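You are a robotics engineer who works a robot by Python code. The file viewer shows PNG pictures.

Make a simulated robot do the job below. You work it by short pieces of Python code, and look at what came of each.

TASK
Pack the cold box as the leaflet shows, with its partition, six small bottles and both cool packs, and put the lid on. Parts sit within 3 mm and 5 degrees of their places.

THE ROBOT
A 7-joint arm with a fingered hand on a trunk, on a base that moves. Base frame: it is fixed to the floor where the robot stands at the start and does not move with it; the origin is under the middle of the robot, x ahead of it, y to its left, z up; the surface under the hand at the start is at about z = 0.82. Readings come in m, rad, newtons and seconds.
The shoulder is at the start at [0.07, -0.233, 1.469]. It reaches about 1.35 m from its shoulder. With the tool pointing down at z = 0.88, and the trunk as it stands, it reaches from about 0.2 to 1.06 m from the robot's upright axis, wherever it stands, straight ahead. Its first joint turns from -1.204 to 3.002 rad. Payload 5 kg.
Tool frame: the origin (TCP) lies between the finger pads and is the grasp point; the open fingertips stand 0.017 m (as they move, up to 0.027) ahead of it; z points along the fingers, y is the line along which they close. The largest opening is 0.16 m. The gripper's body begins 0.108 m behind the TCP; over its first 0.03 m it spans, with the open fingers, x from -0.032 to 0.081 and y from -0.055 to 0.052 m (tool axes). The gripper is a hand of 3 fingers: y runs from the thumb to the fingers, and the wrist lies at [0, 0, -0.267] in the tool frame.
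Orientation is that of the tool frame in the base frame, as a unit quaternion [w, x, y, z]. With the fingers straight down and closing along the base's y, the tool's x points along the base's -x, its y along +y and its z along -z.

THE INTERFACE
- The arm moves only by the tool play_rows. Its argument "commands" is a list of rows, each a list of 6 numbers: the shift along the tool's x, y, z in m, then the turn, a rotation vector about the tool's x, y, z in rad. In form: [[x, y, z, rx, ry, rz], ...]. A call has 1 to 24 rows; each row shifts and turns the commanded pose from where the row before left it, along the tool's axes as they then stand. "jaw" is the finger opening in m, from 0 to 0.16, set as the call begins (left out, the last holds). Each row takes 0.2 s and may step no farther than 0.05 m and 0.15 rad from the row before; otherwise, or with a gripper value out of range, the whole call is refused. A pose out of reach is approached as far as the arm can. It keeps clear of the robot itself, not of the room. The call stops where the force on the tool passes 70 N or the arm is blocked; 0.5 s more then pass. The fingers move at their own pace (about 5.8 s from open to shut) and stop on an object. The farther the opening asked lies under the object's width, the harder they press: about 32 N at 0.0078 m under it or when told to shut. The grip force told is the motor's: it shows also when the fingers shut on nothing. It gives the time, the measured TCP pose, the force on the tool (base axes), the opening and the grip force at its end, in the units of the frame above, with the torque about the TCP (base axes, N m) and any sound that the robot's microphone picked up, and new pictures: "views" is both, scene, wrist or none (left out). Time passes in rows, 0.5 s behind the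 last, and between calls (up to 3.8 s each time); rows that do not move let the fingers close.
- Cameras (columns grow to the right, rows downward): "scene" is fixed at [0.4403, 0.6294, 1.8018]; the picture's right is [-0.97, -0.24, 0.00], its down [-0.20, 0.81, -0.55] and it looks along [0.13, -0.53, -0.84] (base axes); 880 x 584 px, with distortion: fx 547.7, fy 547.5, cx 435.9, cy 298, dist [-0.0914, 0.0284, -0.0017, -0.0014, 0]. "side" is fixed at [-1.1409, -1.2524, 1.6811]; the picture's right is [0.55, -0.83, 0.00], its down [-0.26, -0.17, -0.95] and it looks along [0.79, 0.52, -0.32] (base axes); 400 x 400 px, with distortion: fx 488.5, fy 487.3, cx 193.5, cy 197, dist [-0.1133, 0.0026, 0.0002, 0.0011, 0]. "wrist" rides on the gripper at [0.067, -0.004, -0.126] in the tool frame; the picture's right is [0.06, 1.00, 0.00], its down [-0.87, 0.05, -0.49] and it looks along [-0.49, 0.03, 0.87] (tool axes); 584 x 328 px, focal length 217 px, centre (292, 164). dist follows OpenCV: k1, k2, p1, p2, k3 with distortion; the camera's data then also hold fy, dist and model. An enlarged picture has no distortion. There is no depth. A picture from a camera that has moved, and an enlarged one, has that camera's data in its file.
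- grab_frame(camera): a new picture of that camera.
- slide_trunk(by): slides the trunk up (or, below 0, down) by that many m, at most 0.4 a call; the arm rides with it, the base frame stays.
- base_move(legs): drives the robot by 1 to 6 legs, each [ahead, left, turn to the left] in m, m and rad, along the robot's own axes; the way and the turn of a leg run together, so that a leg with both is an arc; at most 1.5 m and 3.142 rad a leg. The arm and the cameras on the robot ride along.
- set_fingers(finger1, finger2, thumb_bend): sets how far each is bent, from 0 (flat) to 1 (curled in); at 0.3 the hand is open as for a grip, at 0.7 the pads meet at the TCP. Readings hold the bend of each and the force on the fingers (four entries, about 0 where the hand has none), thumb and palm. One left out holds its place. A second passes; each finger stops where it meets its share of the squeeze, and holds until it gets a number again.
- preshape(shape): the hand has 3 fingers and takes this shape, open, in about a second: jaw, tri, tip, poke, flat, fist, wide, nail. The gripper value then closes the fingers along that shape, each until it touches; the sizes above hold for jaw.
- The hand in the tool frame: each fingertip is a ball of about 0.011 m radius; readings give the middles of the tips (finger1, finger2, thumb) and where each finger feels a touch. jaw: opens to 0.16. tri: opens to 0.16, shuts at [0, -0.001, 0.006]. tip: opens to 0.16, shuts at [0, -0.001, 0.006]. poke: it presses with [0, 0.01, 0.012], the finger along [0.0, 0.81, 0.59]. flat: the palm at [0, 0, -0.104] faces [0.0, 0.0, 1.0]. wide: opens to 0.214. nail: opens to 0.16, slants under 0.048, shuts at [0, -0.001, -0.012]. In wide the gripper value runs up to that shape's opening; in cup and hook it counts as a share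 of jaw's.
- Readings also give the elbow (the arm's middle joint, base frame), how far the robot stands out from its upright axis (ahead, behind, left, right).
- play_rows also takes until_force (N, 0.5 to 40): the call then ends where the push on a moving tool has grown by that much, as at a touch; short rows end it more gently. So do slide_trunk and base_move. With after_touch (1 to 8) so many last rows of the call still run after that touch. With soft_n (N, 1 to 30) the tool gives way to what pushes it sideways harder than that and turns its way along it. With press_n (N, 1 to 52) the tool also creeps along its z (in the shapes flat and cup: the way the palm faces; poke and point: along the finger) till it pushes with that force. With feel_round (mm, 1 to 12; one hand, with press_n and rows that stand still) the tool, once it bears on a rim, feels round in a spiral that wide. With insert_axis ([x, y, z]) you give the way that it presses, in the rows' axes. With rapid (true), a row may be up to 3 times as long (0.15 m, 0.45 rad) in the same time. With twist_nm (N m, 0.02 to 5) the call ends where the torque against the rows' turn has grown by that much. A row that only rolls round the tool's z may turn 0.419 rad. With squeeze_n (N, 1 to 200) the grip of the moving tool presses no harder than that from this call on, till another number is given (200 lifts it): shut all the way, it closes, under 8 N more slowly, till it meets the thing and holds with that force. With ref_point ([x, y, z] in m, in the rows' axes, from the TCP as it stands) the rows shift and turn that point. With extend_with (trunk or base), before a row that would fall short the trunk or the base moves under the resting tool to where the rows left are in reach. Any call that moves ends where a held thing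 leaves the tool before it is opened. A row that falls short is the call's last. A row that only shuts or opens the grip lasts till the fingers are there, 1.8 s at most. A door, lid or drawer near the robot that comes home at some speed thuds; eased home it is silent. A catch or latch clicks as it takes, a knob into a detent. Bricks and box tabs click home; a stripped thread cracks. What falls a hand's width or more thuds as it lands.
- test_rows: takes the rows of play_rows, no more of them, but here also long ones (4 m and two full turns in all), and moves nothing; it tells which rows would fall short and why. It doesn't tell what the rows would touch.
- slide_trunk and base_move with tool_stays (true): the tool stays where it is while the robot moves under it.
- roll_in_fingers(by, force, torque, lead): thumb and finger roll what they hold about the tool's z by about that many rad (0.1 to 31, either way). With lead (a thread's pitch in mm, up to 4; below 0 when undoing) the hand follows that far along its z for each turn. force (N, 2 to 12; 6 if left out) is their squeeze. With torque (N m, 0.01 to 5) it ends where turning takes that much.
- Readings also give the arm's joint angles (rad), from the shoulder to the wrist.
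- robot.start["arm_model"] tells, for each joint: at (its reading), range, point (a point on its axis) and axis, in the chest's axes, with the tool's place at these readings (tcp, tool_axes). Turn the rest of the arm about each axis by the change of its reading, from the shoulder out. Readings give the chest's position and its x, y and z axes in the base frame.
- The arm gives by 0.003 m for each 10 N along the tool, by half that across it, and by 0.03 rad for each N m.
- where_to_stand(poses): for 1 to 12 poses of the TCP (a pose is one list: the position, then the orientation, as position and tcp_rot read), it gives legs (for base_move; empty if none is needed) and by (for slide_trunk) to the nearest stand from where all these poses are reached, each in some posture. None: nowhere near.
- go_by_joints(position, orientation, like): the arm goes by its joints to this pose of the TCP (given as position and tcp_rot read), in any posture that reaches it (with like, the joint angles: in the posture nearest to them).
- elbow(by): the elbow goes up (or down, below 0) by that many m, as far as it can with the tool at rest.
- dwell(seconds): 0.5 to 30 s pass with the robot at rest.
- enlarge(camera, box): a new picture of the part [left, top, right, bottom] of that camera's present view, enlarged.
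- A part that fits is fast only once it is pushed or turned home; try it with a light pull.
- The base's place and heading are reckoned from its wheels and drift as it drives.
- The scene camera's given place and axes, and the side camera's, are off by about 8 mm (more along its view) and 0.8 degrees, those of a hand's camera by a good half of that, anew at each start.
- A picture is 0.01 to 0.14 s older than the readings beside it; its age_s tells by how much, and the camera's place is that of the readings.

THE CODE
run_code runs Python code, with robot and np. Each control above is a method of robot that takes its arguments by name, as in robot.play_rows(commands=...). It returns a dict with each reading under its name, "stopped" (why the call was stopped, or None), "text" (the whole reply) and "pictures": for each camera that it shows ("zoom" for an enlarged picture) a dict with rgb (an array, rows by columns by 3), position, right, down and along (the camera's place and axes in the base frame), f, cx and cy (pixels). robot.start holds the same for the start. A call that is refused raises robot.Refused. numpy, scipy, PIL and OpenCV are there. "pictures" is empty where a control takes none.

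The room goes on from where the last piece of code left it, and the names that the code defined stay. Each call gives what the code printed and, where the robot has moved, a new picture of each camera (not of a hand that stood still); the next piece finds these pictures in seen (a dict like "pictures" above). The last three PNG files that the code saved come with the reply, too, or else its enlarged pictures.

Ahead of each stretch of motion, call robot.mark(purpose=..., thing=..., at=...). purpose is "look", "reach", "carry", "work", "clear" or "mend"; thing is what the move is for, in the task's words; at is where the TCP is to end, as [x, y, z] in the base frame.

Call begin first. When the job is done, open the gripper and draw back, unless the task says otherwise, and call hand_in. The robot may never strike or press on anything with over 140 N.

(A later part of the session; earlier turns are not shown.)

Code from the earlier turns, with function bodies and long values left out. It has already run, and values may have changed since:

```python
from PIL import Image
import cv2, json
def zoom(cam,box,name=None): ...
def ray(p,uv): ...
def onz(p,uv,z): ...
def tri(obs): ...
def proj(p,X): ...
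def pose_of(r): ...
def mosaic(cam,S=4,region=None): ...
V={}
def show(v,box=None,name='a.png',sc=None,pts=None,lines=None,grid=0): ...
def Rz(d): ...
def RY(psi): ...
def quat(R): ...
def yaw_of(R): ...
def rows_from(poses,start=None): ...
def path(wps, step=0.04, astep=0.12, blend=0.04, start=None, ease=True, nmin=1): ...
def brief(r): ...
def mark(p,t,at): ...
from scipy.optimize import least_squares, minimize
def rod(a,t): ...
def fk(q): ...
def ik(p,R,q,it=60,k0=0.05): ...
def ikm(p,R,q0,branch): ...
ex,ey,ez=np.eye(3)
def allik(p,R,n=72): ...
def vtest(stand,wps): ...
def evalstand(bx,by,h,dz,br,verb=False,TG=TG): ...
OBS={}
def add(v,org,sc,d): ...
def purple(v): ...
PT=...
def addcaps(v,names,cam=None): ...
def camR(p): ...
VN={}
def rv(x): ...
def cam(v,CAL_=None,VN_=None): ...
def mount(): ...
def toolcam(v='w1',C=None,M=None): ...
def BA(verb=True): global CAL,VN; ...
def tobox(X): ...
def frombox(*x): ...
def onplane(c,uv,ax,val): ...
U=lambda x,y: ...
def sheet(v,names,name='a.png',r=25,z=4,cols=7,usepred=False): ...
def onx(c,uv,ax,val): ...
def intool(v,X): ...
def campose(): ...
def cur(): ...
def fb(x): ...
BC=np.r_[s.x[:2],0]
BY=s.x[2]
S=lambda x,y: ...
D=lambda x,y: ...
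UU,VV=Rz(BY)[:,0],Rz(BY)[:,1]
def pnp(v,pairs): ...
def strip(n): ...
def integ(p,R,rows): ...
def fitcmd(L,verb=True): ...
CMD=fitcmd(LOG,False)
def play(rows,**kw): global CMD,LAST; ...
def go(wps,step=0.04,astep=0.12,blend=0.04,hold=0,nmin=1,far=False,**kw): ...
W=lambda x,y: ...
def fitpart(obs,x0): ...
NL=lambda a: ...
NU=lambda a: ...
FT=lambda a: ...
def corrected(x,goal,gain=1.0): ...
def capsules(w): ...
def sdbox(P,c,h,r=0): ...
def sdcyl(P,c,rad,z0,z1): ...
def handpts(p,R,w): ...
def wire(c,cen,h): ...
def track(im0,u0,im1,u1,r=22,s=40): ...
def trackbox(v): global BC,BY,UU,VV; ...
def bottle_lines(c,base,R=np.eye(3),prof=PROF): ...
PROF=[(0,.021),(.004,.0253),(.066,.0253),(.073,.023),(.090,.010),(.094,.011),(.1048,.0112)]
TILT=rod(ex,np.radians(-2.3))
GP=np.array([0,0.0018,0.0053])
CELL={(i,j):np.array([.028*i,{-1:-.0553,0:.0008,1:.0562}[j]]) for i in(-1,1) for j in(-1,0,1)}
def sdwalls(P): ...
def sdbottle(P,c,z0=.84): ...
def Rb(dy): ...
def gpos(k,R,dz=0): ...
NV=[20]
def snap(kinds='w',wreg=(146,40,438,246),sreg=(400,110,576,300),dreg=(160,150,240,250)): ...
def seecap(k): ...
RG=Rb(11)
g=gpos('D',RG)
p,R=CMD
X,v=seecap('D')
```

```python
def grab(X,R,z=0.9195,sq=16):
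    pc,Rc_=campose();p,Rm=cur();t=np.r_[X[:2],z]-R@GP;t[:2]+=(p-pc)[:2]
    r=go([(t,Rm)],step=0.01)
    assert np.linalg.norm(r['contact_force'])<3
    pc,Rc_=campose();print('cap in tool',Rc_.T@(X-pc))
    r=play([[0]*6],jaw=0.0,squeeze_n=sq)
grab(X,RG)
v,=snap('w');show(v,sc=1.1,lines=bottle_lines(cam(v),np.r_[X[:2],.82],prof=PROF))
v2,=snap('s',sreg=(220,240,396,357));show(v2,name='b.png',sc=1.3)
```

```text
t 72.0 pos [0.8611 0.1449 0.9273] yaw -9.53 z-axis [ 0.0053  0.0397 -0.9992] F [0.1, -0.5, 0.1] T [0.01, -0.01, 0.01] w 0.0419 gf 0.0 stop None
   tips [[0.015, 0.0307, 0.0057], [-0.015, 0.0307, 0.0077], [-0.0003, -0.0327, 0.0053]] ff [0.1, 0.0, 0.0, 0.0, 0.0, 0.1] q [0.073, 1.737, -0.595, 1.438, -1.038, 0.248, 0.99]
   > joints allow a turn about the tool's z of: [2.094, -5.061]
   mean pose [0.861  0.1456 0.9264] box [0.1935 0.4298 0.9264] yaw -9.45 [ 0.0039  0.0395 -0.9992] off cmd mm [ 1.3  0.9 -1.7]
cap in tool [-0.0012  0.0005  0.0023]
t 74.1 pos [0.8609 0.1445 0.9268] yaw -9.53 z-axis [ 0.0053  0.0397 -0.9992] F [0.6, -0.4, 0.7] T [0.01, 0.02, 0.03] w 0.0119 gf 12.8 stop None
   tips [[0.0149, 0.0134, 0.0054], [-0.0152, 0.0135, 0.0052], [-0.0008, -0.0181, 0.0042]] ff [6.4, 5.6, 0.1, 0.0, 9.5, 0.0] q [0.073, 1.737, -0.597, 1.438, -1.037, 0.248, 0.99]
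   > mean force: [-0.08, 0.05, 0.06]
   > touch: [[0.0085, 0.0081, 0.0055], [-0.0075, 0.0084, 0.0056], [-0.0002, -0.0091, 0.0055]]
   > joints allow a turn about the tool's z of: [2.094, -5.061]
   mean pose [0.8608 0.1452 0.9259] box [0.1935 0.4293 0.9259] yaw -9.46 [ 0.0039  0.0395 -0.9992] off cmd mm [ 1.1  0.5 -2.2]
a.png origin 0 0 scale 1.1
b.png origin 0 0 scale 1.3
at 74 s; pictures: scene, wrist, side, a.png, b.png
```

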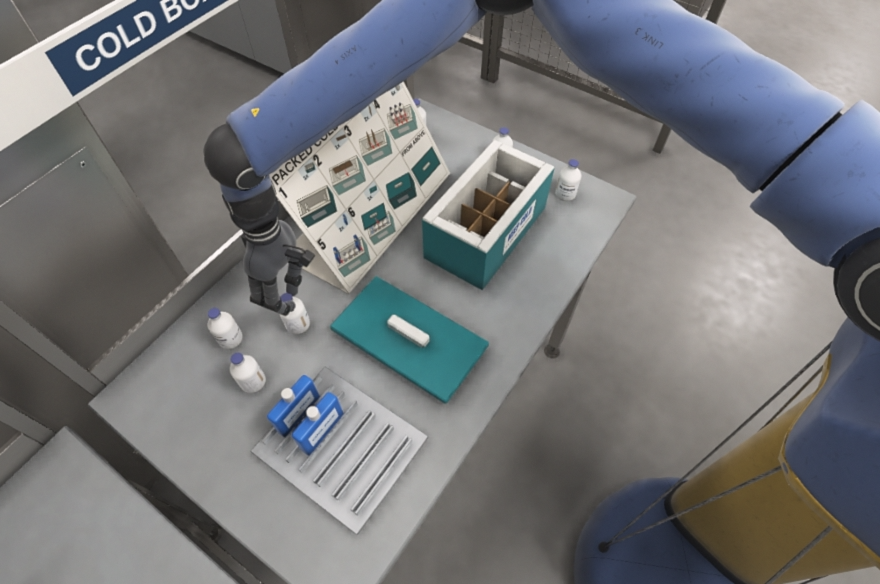

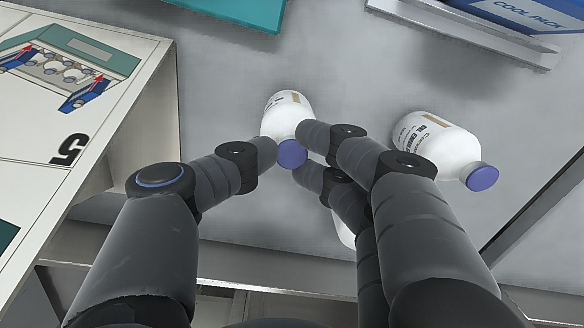

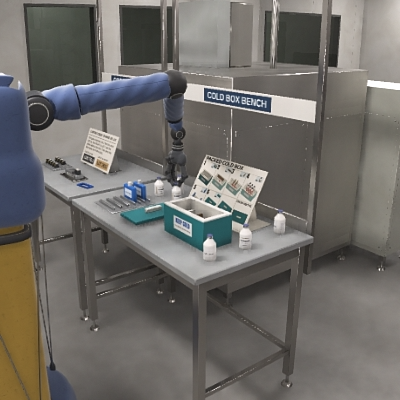

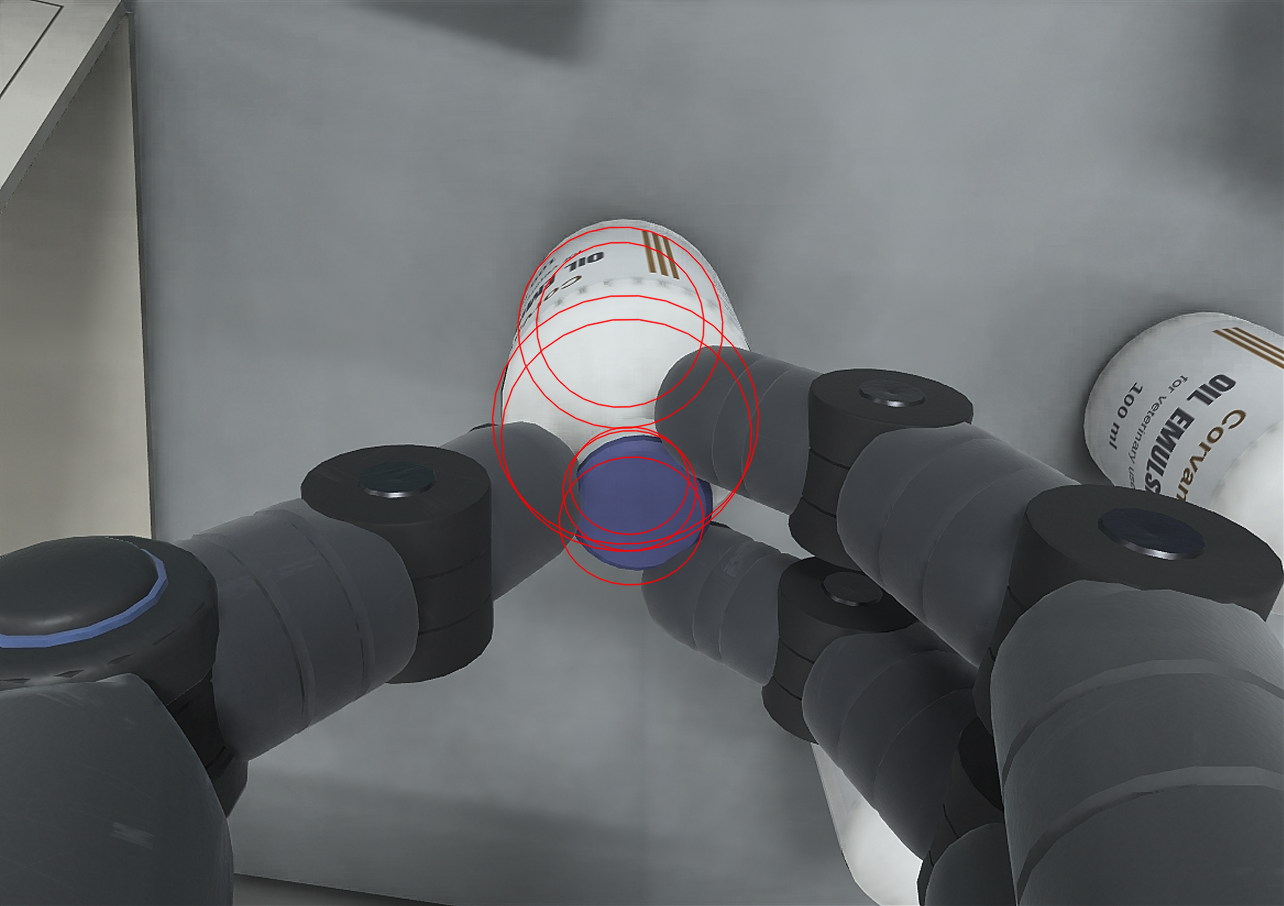

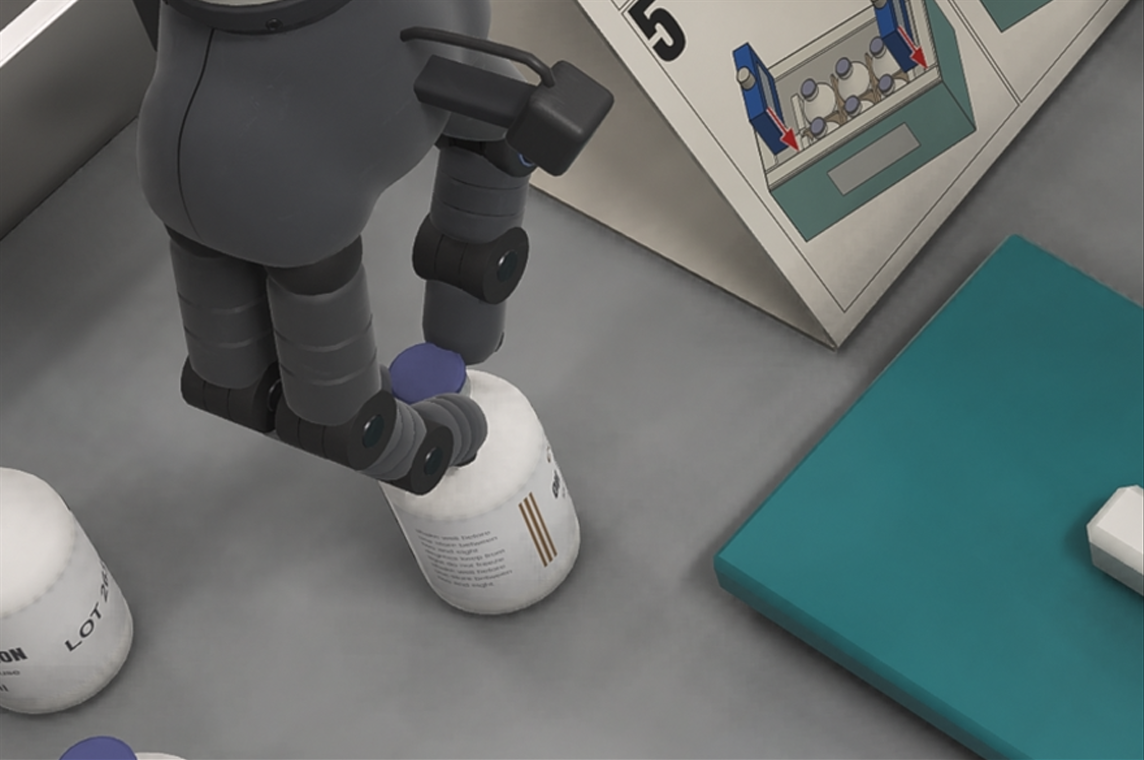

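```python
def capfit(v,c,X0,rad=None,verb=True):
    # fit cylinder (h=3.4mm) silhouette to purple boundary where the outside is not a dark finger
    im=cv2.GaussianBlur(V[v]['rgb'],(0,0),0.8).astype(np.float32);b=im[...,2]-im[...,1];u=proj(c,X0)
    m=(b>0.5*b[int(u[1]),int(u[0])]).astype(np.uint8);n,lab=cv2.connectedComponents(m);m=(lab==lab[int(u[1]),int(u[0])]).astype(np.uint8)
    ys,xs=np.nonzero(m);ce=np.array([xs.mean(),ys.mean()]);print('bbox',xs.min(),xs.max(),ys.min(),ys.max(),'area',len(xs),ce)
    a=np.linspace(0,2*np.pi,90);P=np.array([proj(c,X0+[.0112*np.cos(t),.0112*np.sin(t),z]) for t in a for z in(-.0016,.0016)])
    print('pred',P[:,0].min(),P[:,0].max(),P[:,1].min(),P[:,1].max(),cv2.contourArea(cv2.convexHull(P.astype(np.float32))));return ce
capfit('w21',cam('w21'),X);ce=capfit(v,cam(v),X)
tc=toolcam(v);print('cap centre in tool if x=0',onx(tc,ce,0,0.0))
show(v,(480,360,700,560),'a.png',sc=5)
v3,=snap('d',dreg=(140,140,210,210));pc,Rc_=cur()
show(v3,(130,130,330,330),name='b.png',sc=5,pts=[proj(cam(v3),pc+Rc_@t) for t in V[v3]['tips']]+[proj(cam(v3),PT['D'])])
print([ (proj(cam(v),PT['F']),t[0]) for t in purple(v)])
```

```text
bbox 520 634 344 453 area 9955 [576.7269 398.8319]
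pred 519.8030941021934 633.9802295408011 342.1127320607802 453.42497765920507 10058.455845302902
bbox 524 646 396 518 area 11319 [580.7512 458.2355]
pred 507.9017473296874 639.3370390652424 407.4302043492353 531.5690282384295 12938.873454414774
cap centre in tool if x=0 [0.     0.0022 0.0043]
a.png origin 480 360 scale 5
b.png origin 130 130 scale 5
[(array([1343.0914,  559.5818]), array([581.2768, 458.3216]))]
at 74 s; pictures: a.png, b.png
```

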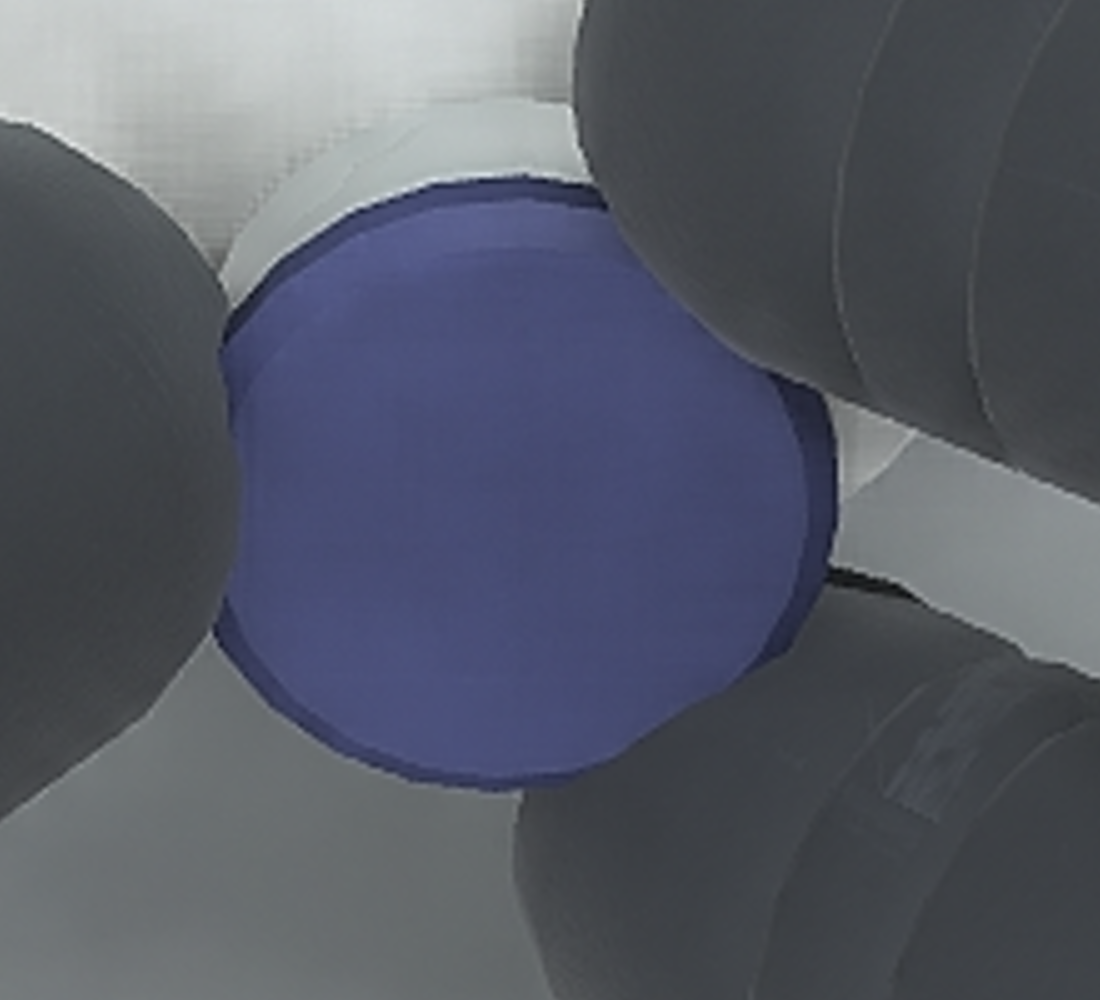

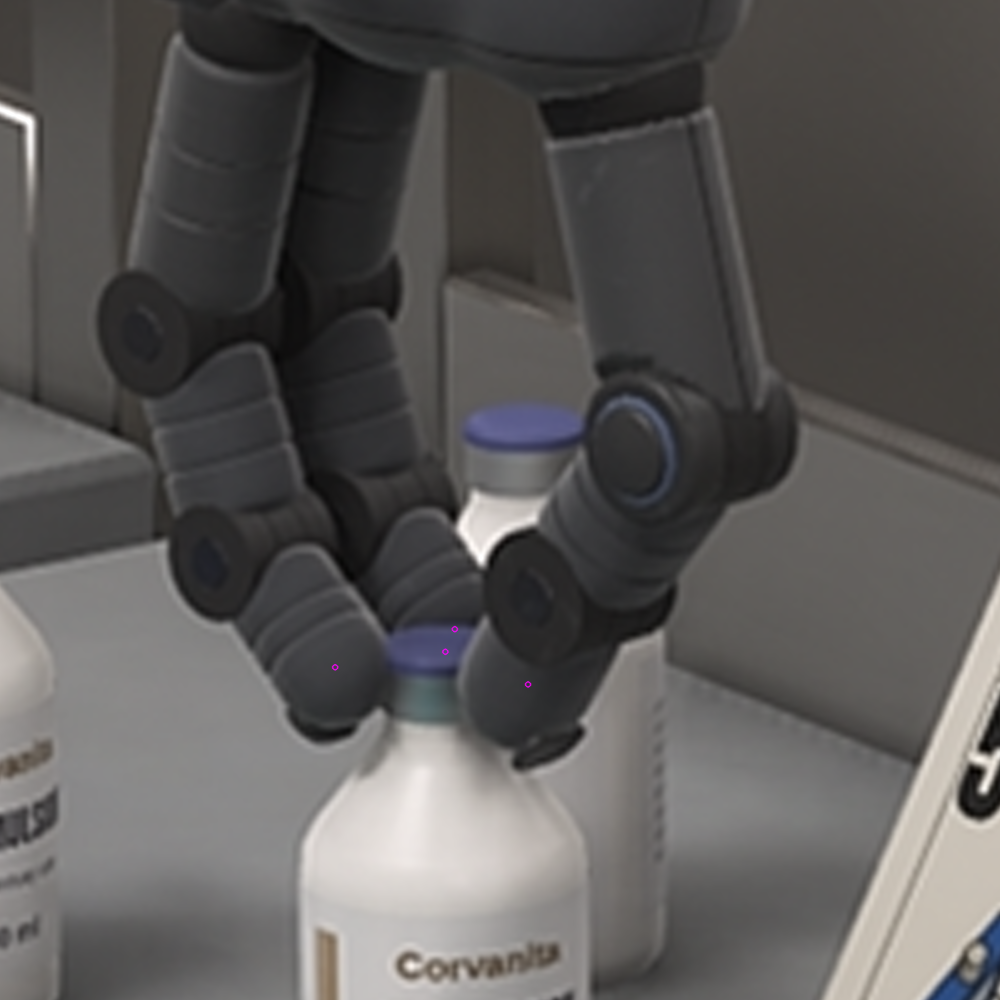

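```python
mark('carry','bottle 1',frombox(*CELL[(1,0)],0.945))
p,R=CMD
go([(p+[0,0,0.02],R)],step=0.008,far=True)
v,=snap('w');ce=capfit(v,cam(v),X+[0,0,.02]);show(v,sc=.8)
```

```text
rows 4
t 75.3 pos [0.8602 0.1453 0.9459] yaw -9.53 z-axis [ 0.0053  0.0397 -0.9992] F [-0.6, 0.4, -0.1] T [0.03, -0.01, 0.03] w 0.0119 gf 16.4 stop None
   tips [[0.0149, 0.0134, 0.0054], [-0.0152, 0.0135, 0.0052], [-0.0008, -0.0181, 0.0042]] ff [8.2, 7.2, 0.0, 0.1, 12.3, 0.1] q [0.089, 1.763, -0.604, 1.456, -1.044, 0.265, 1.0]
   > touch: [[0.009, 0.0091, 0.0057], [-0.0087, 0.0088, 0.0055], [-0.0005, -0.0093, 0.0052]]
   > joints allow a turn about the tool's z of: [2.094, -5.061]
   mean pose [0.8605 0.146  0.946 ] box [0.1929 0.43   0.946 ] yaw -9.49 [ 0.0041  0.0407 -0.9992] off cmd mm [ 0.8  1.3 -2.1]
bbox 526 648 396 518 area 11096 [582.0325 458.5158]
pred 502.9870771542551 633.7791085014293 405.0442358581706 528.7062490670888 12824.575019175187
a.png origin 0 0 scale 0.8
at 75 s; pictures: scene, wrist, side, a.png
```

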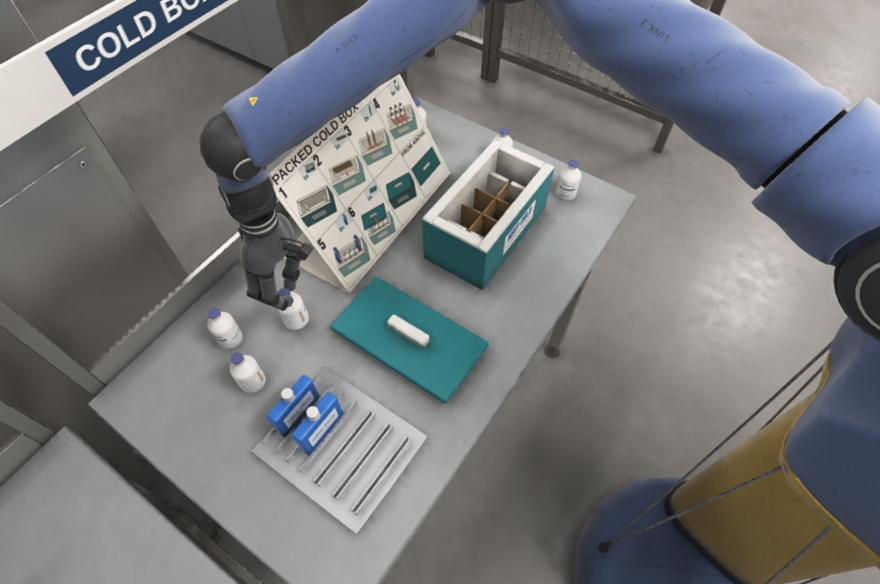

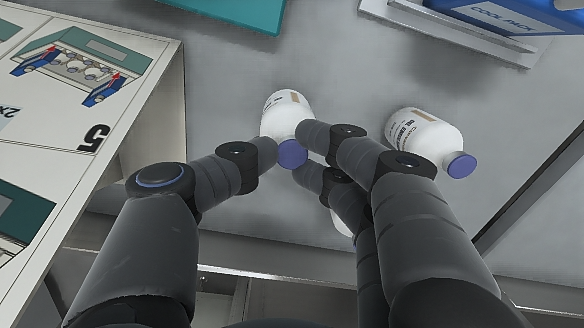

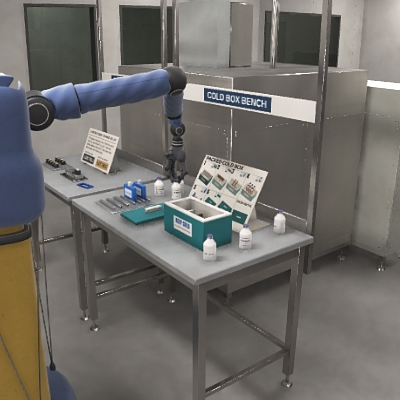

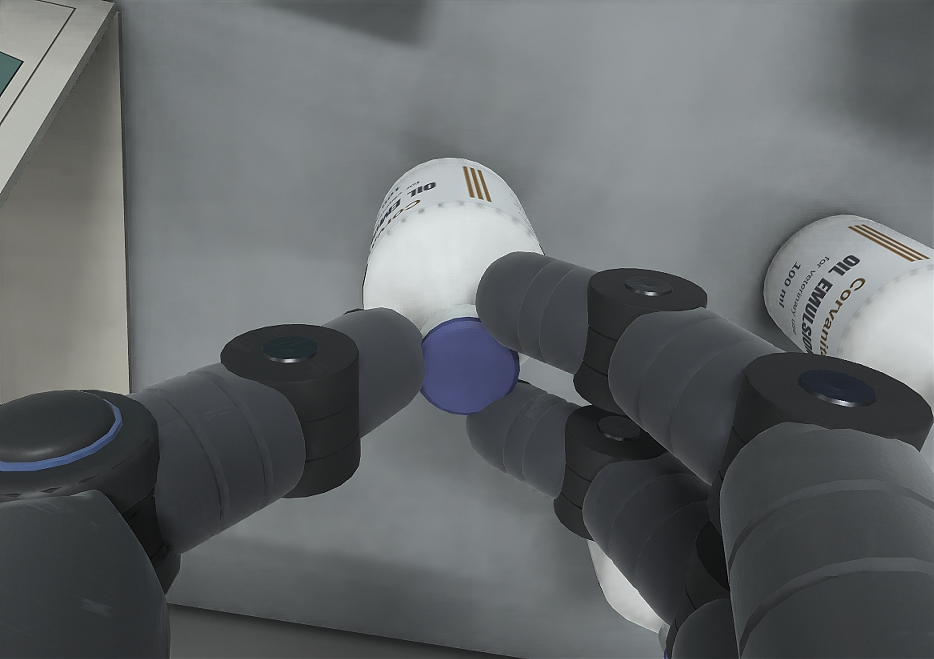

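```python
from scipy.ndimage import map_coordinates
def silh(c,base,Rb_):
    out=[];o=Rb_.T@(c['position']-base);phi=np.arctan2(o[1],o[0]);D=np.hypot(o[0],o[1]);r0=.0253
    def addp(z,r,al):  # normal elevation al
        k=(r*np.cos(al)-(o[2]-z)*np.sin(al))/(D*np.cos(al))
        if abs(k)<1:
            for s in(-1,1):
                t=phi+s*np.arccos(k);e=np.array([np.cos(t),np.sin(t),0]);out.append((e*r+[0,0,z],e*np.cos(al)+[0,0,np.sin(al)]))
    for z in np.linspace(.007,.062,16): addp(z,r0,0)
    am=np.arctan2(D-.024,o[2])
    for al in -am*np.sin(np.linspace(0.15,1.5,9)): addp(.004+.004*np.sin(al),r0-.004+.004*np.cos(al),al)
    return out
def edgesearch(img,u,n,rng):
    t=np.array([-n[1],n[0]]);s=np.arange(-rng-1,rng+1.01,.5)
    P=u+s[:,None,None]*n+np.arange(-3,4)[None,:,None]*t
    if P.min()<0 or P[...,0].max()>img.shape[1]-1 or P[...,1].max()>img.shape[0]-1: return None
    I=np.stack([map_coordinates(img[...,k],[P[...,1],P[...,0]],order=1).mean(1) for k in range(3)],1)
    g=np.linalg.norm(I[4:]-I[:-4],axis=1);i=g.argmax()
    if g[i]<14 or i in(0,len(g)-1): return None
    return u+n*s[i+2],I[0].mean(),I[-1].mean()
def occluded(c,X,HP):
    d=X-c['position'];L=np.linalg.norm(d);d=d/L;w=HP[:,:3]-c['position'];t=w@d
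    return bool(((np.linalg.norm(w-np.outer(t,d),axis=1)<HP[:,3]+.004)&(t<L+.03)).any())
def fitbottle(views,x0=None,cap=True):
    p,R=cur();C=capsules(0.013);HP=np.c_[p+C[:,:3]@R.T,C[:,3]]
    x=np.r_[tobox(p+R@GP)+[0.0005,-.002,-.1],0,0] if x0 is None else np.array(x0,float);xp=x.copy()
    cams={v:cam(v) for v in views};imgs={v:V[v]['rgb'].astype(np.float32) for v in views}
    pose=lambda x:(frombox(*x[:3]),Rz(BY)@rv([x[3],x[4],0]))
    capo=[]
    for v in views:
        if V[v]['cam']=='wrist' and cap:
            b,Rr=pose(x);u=proj(cams[v],b+Rr@[0,0,.1033]);ce,st=min(purple(v),key=lambda t:np.linalg.norm(t[0]-u))
            capo.append((v,np.array([st[0]+st[2]-0.5-st[3]*0.529,st[1]+st[3]/2-0.5])))
    for rng in (.0045,.003,.0015,.001):
        b,Rr=pose(x);E=[]
        for v,c in cams.items():
            for P,N in silh(c,b,Rr):
                X=b+Rr@P
                if occluded(c,X,HP): continue
                ts=np.linspace(0.002,.2,100);d=c['position']-X;d/=np.linalg.norm(d)
                if sdwalls((X+np.outer(ts,d)-BC)@Rz(BY)).min()<0.0003: continue
                u=proj(c,X);n=proj(c,X+Rr@N*.001)-u;ppm=np.linalg.norm(n);n/=ppm;e=edgesearch(imgs[v],u,n,max(2.5,rng*1000*ppm))
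                if e is not None and e[1]>70: E.append((v,P,n,e[0]))
        def f(x):
            b,Rr=pose(x);r=[(proj(cams[v],b+Rr@P)-u)@n for v,P,n,u in E]
            for v,u in capo: r+=list(proj(cams[v],b+Rr@[0,0,.1033])-u)*2
            return np.r_[r,(x-xp)/[.005,.005,.002,.03,.03]]
        s=least_squares(f,x,x_scale=1e-3,loss='soft_l1',f_scale=1);x=s.x
    print('bottle base',x[:3],'rot deg(u,v)',np.degrees(x[3:]),'n',{v:sum(e[0]==v for e in E) for v in views},'med res',np.median(np.abs(s.fun)).round(2),'cap res',s.fun[len(E):len(E)+2].round(1))
    b,Rr=pose(x);tiles=[]
    for v,c in cams.items():
        u=proj(c,b+Rr@[0,0,.05]);h=int(c['f']*.075/np.linalg.norm(b-c['position'])*(1.1 if v[0]!='w' else .75))
        show(v,(int(u[0])-h,int(u[1])-h,int(u[0])+h,int(u[1])+h),'t.png',sc=250.2/h,pts=[proj(c,b+Rr@P) for P,N in silh(c,b,Rr)]+[proj(c,b+Rr@[0,0,.1033])]);tiles.append(np.array(Image.open('t.png'))[:500,:500])
    import os;os.remove('t.png');Image.fromarray(np.hstack(tiles)).save('c.png')
    return np.r_[x,0]
OFF=np.array([-0.0012,0.0028,0])
def above(cell,R,z=1.07): return frombox(*(np.r_[CELL[cell],z]+OFF))-R@GP
p,R=CMD
go([(p+[0,0,0.10]-UU*0.02,RG),(frombox(0.085,0.26,1.082),RG),(above((1,0),RG),RG)],step=0.03,blend=0.05,far=True)
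vs=snap('wsd',wreg=(100,0,480,246));show(vs[0],sc=.9);x=fitbottle(vs[1:])
```

```text
rows 20
t 80.5 pos [ 0.5573 -0.1984  1.0746] yaw -9.31 z-axis [ 0.0014  0.042  -0.9991] F [0.1, 0.3, -1.4] T [0.0, -0.02, 0.01] w 0.0115 gf 16.7 stop None
   tips [[0.0149, 0.0134, 0.0054], [-0.0152, 0.0135, 0.0052], [-0.0008, -0.0181, 0.0042]] ff [8.4, 7.3, 0.0, 0.1, 12.3, 0.1] q [0.627, 2.442, -1.644, 1.932, -0.602, 0.415, 0.785]
   > touch: [[0.0085, 0.0089, 0.0051], [-0.0083, 0.0084, 0.0055], [0.0002, -0.0094, 0.0054]]
   > joints allow a turn about the tool's z of: [2.443, -4.189]
   mean pose [ 0.5585 -0.1981  1.0742] box [0.0296 0.0022 1.0742] yaw -9.36 [ 0.0031  0.0417 -0.9991] off cmd mm [ 2.5 -0.3 -1. ]
a.png origin 0 0 scale 0.9
bottle base [0.0286 0.0012 0.9698] rot deg(u,v) [-1.2382  0.048 ] n {'s26': 47, 'd26': 41} med res 0.4 cap res [-0.2 -0.2]
t.png origin 213 71 scale 1.3031249999999999
t.png origin 138 140 scale 2.214159292035398
at 80 s; pictures: scene, wrist, side, a.png, c.png
```

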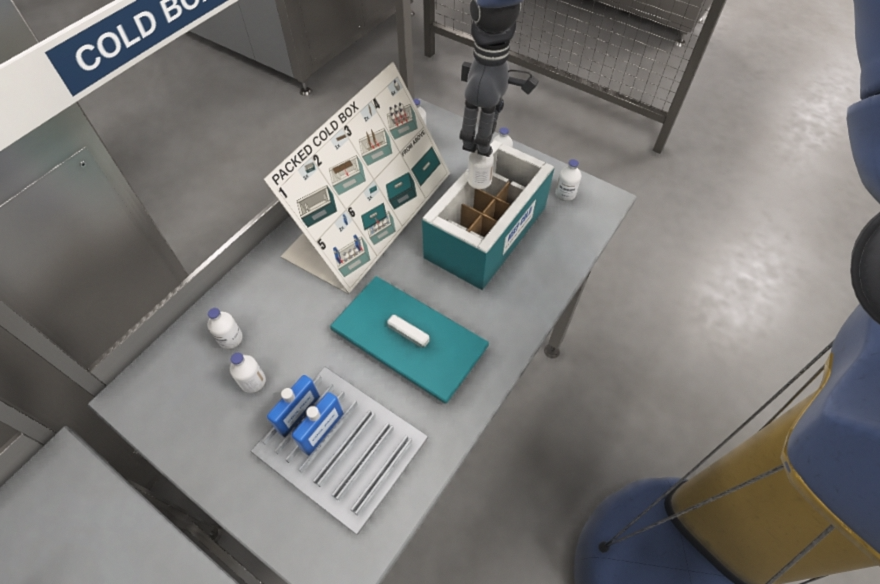

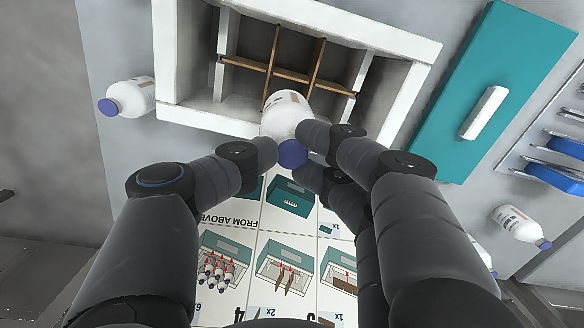

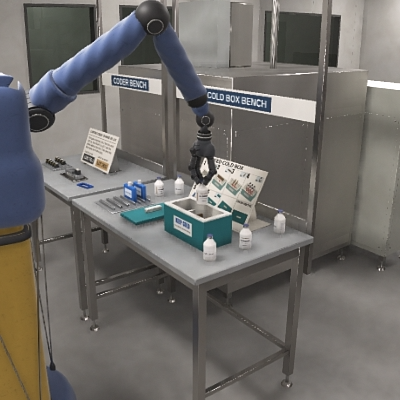

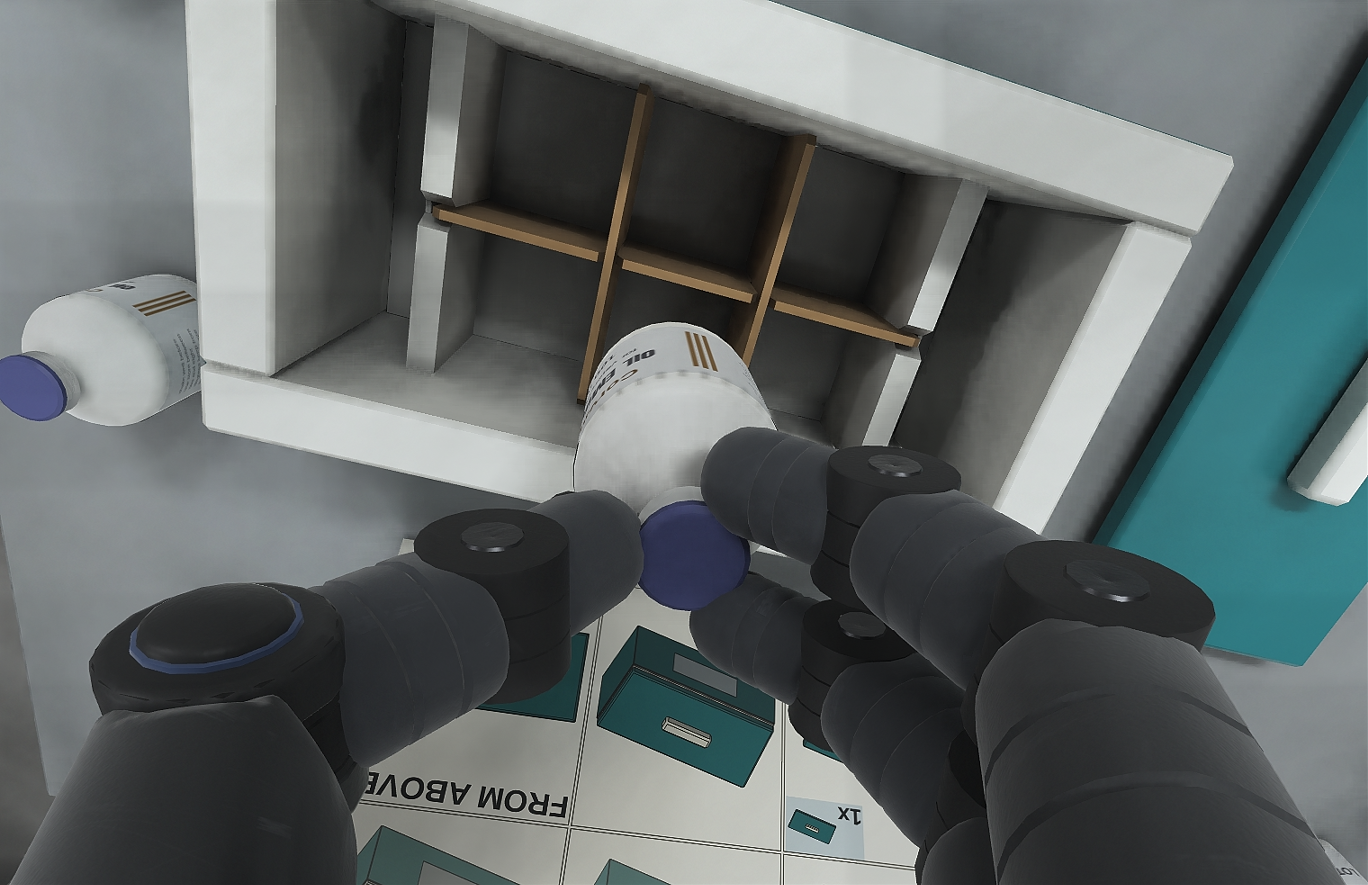

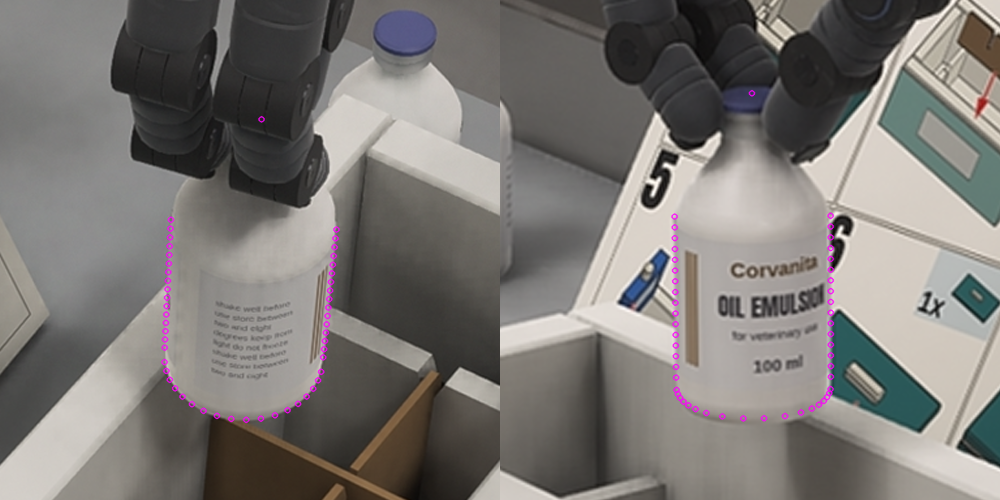

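```python
PLACED=[]
def boxedges():
    E=[]
    for s in(-1,1):
        for vv in(.0819,.092):
            for t in(-1,1): E+=[((t*u,s*vv,.91),(1,0,0)) for u in np.linspace(.009,.05,6)]
        for t in(-1,1): E+=[((t*.0053,s*vv,.91),(0,1,0)) for vv in(.085,.089)]
        E+=[((s*.0015,vv,.91),(0,1,0)) for vv in(-.075,-.065,-.055,-.04,-.015,0,.015,.04,.055,.065,.075)]
        E+=[((u,s*.142,.952),(1,0,0)) for u in np.linspace(-.045,.045,6)]
        E+=[((s*.0765,vv,.9515),(0,1,0)) for vv in np.linspace(-.13,.13,12)]
    return [(np.array(a),np.array(b)) for a,b in E]
def autopnp(v,held=None,w=0.013):
    p,R=V[v]['tcp'],V[v]['R'];C=capsules(w);HP=np.c_[p+C[:,:3]@R.T,C[:,3]]
    if held is not None: HP=np.r_[HP,held]
    img=V[v]['rgb'].astype(np.float32);n0=np.r_[Rz(BY)@[.0005,-.002,0],0,0,0];n=n0.copy()
    for rng in (9,6,4,3):
        c=cam(v,None,{v:n});E=[]
        for a,b in boxedges():
            X=frombox(*a)
            if occluded(c,X,HP): continue
            d=c['position']-X;d/=np.linalg.norm(d);Q=(X+np.outer(np.linspace(.004,.12,60),d)-BC)@Rz(BY)
            if sdwalls(Q).min()<0.0005 or any(sdbottle(Q,CELL[k]).min()<0.001 for k in PLACED): continue
            u=proj(c,X);t=proj(c,frombox(*(a+b*.001)))-u;t/=np.linalg.norm(t);nn=np.array([-t[1],t[0]]);e=edgesearch(img,u,nn,rng)
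            if e is not None: E.append((X,nn,e[0]))
        def f(n):
            c=cam(v,None,{v:n});return np.r_[[(proj(c,X)-u)@nn for X,nn,u in E],(n-n0)/np.r_[[.002]*3,[.0015]*3]]
        s=least_squares(f,n,x_scale=1e-3,loss='cauchy',f_scale=rng/3);n=s.x
    VN[v]=n;print('autopnp',Rz(BY).T@n[:3],n[3:],len(E),'med',np.median(np.abs(s.fun)).round(2));return [proj(cam(v),e[0]) for e in E]
def heldbottle():
    p,R=cur();return np.array([np.r_[p+R@GP-[0,0,z],.0255] for z in np.linspace(.03,.1,8)])
def cells(v):
    # top lines of the cross strips from the wrist view
    c=cam(v);im=V[v]['rgb'].astype(np.float32);br=im[...,0]-im[...,2];out={}
    for j,v0 in enumerate((-.0272,.0288)):
        for u in(-.04,-.02,.015,.04):
            vv=v0+np.linspace(-.006,.006,61);P=np.array([proj(c,frombox(u,t,.91)) for t in vv]);I=map_coordinates(br,[P[:,1],P[:,0]],order=1)
            if I.max()>25: k=np.convolve(I,np.ones(15),'same').argmax();out[(j,u)]=round(float(vv[k]),4)
    print(out)
pts=autopnp(vs[0],heldbottle());show(vs[0],sc=.9,pts=pts);cells(vs[0])
x=fitbottle(vs);x=fitbottle(vs[:2])
```

```text
autopnp [-0.0011 -0.0028 -0.0022] [ 0.0003 -0.0005 -0.0003] 92 med 0.46
a.png origin 0 0 scale 0.9
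{(0, -0.04): -0.0272, (0, -0.02): -0.0276, (0, 0.015): -0.0276, (0, 0.04): -0.0278, (1, -0.04): 0.0288, (1, -0.02): 0.0288, (1, 0.015): 0.0284}
bottle base [0.0287 0.001  0.9692] rot deg(u,v) [-1.1289 -0.065 ] n {'w26': 43, 's26': 47, 'd26': 48} med res 0.51 cap res [ 1.1 12.3]
t.png origin 553 316 scale 1.244776119402985
t.png origin 214 72 scale 1.3031249999999999
t.png origin 139 141 scale 2.214159292035398
bottle base [0.0287 0.0009 0.9689] rot deg(u,v) [-1.1358 -0.0781] n {'w26': 43, 's26': 47} med res 0.53 cap res [ 1.  11.7]
t.png origin 553 316 scale 1.244776119402985
t.png origin 214 72 scale 1.3031249999999999
at 80 s; pictures: a.png, c.png
```

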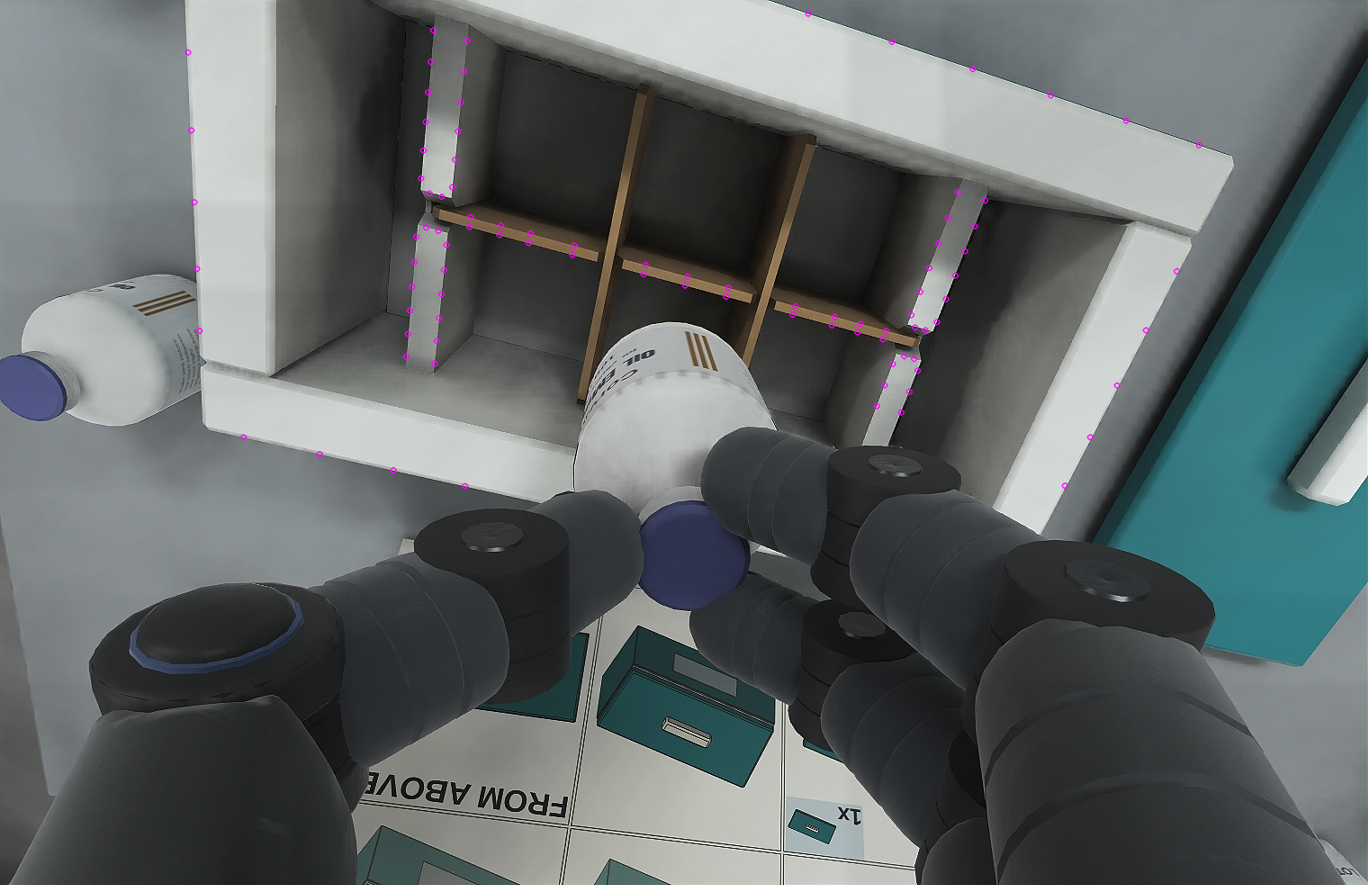

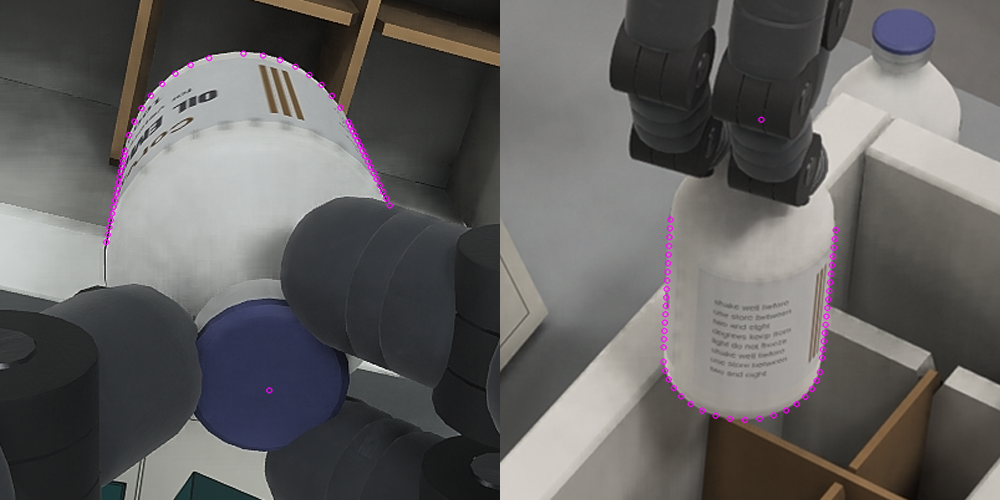

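```python
BP=[.0253,.004,.004]
def silh(c,base,Rb_,bp=None):
    r0,rr,rz=bp if bp is not None else BP
    out=[];o=Rb_.T@(c['position']-base);phi=np.arctan2(o[1],o[0]);D=np.hypot(o[0],o[1])
    def addp(z,r,al):
        k=np.clip((r*np.cos(al)-(o[2]-z)*np.sin(al))/(D*np.cos(al)),-.9999,.9999)
        for s in(-1,1):
            t=phi+s*np.arccos(k);e=np.array([np.cos(t),np.sin(t),0]);out.append((e*r+[0,0,z],e*np.cos(al)+[0,0,np.sin(al)]))
    for z in np.linspace(.009,.058,14): addp(z,r0,0)
    am=np.arctan2(D-.024,o[2])
    for al in -am*np.sin(np.linspace(0.15,1.45,9)):
        t=np.arctan(rz/rr*np.tan(al));addp(rz+rz*np.sin(t),r0-rr+rr*np.cos(t),al)
    return out
cases=[('s0',k,PT[k]) for k in 'ADEF']+[('d0',k,PT[k]) for k in 'ABCF']+[('w1','D',PT['D']),('w0','C',PT['C'])]
for it in range(2):
    E=[]
    for v_,k,X_ in cases:
        c=cam(v_);b=onz(c,OBS[(v_,k)],.9233) if v_!='d0' else X_.copy();b[2]=.82;img=V[v_]['rgb'].astype(np.float32);ee=[]
        for i,(P,N) in enumerate(silh(c,b,np.eye(3))):
            u=proj(c,b+P);n=proj(c,b+P+N*.001)-u;n/=np.linalg.norm(n);e=edgesearch(img,u,n,4)
            if e is not None: ee.append((i,n,e[0]))
        E.append((c,b,ee))
    def f(bp):
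        r=[]
        for c,b,ee in E:
            S_=silh(c,b,np.eye(3),bp);r+=[(proj(c,b+S_[i][0])-u)@n for i,n,u in ee]
        return r
    s=least_squares(f,BP,x_scale=1e-3,loss='soft_l1');BP=s.x;print(BP,np.median(np.abs(s.fun)))
for c,b,ee in E:
    S_=silh(c,b,np.eye(3));print(np.median([(proj(c,b+S_[i][0])-u)@n for i,n,u in ee if i>=38] or [np.nan]).round(1),end=' ')
x=fitbottle(vs,x0=[.028,0,.9665,-.015,0]);x=fitbottle(vs[:2],x0=[.028,0,.9665,-.015,0]);x1=fitbottle(vs[:1],x0=[.028,0,.9665,-.015,0])
```

```text
[0.0252 0.0058 0.0062] 0.38881252998805527
[0.0252 0.0218 0.0048] 0.48686043991064215
-1.0 -0.1 -0.3 -0.4 -0.7 1.5 1.5 0.4 0.3 0.2 bottle base [0.0287 0.0009 0.9672] rot deg(u,v) [-1.0308 -0.4924] n {'w26': 43, 's26': 41, 'd26': 41} med res 0.52 cap res [0.4 2.7]
t.png origin 555 314 scale 1.257286432160804
t.png origin 214 76 scale 1.3031249999999999
t.png origin 138 143 scale 2.214159292035398
bottle base [0.0286 0.0009 0.9671] rot deg(u,v) [-1.0929 -0.3569] n {'w26': 43, 's26': 43} med res 0.56 cap res [0.5 3.6]
t.png origin 555 314 scale 1.257286432160804
t.png origin 214 76 scale 1.3031249999999999
bottle base [0.0286 0.0009 0.9665] rot deg(u,v) [-1.0177 -0.5739] n {'w26': 43} med res 0.3 cap res [0.2 0.1]
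t.png origin 555 312 scale 1.257286432160804
at 80 s; pictures: c.png
```

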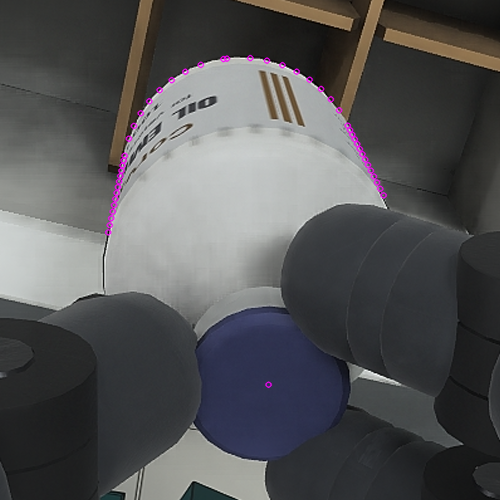

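```python
BP=[.0252,.006,.006]
def wfit(h=None,kinds='w'):
    vs=snap(kinds,wreg=(100,0,480,246));pts=autopnp(vs[0],heldbottle());cells(vs[0]);show(vs[0],sc=.7,pts=pts)
    pc,Rc_=campose();x0=np.r_[tobox(pc+Rc_@GP+VN[vs[0]][:3])-[0,0,h or HB],0,0];return fitbottle(vs,x0=x0)
HB=0.1005
goal=np.array([.028,.0003])
r=go([corrected(x,(*goal,.958),.8),corrected(x,(*goal,.917),.8)],step=0.011,blend=0.004)
x=wfit(kinds='ws')
```

```text
t 82.1 pos [ 0.5556 -0.1999  1.0241] yaw -9.42 z-axis [ 0.0066  0.0556 -0.9984] F [-0.1, 0.3, -0.7] T [-0.01, -0.02, 0.02] w 0.0118 gf 15.6 stop None
   tips [[0.0149, 0.0134, 0.0054], [-0.0152, 0.0135, 0.0052], [-0.0008, -0.0181, 0.0042]] ff [8.6, 7.2, 0.0, 0.0, 12.6, 0.0] q [0.67, 2.384, -1.717, 1.915, -0.562, 0.368, 0.778]
   > touch: [[0.0087, 0.0085, 0.0066], [-0.0083, 0.0088, 0.0056], [0.0004, -0.0081, 0.0044]]
   > joints allow a turn about the tool's z of: [2.443, -4.189]
   mean pose [ 0.5557 -0.1997  1.0242] box [ 0.0276 -0.0002  1.0242] yaw -9.39 [ 0.0051  0.0557 -0.9984] off cmd mm [ 0.4  0.2 -1. ]
autopnp [ 0.0011 -0.0026 -0.0021] [ 0.0048 -0.0002 -0.001 ] 80 med 0.27
{(0, -0.04): -0.0274, (0, -0.02): -0.0276, (0, 0.015): -0.0278, (0, 0.04): -0.028, (1, -0.04): 0.0288, (1, -0.02): 0.0286, (1, 0.015): 0.0282}
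a.png origin 0 0 scale 0.7
bottle base [0.0268 0.     0.9177] rot deg(u,v) [0.0723 0.1701] n {'w27': 42, 's27': 46} med res 0.5 cap res [0.4 2. ]
t.png origin 555 312 scale 1.257286432160804
t.png origin 217 169 scale 1.3451612903225807
at 82 s; pictures: scene, wrist, side, a.png, c.png
```

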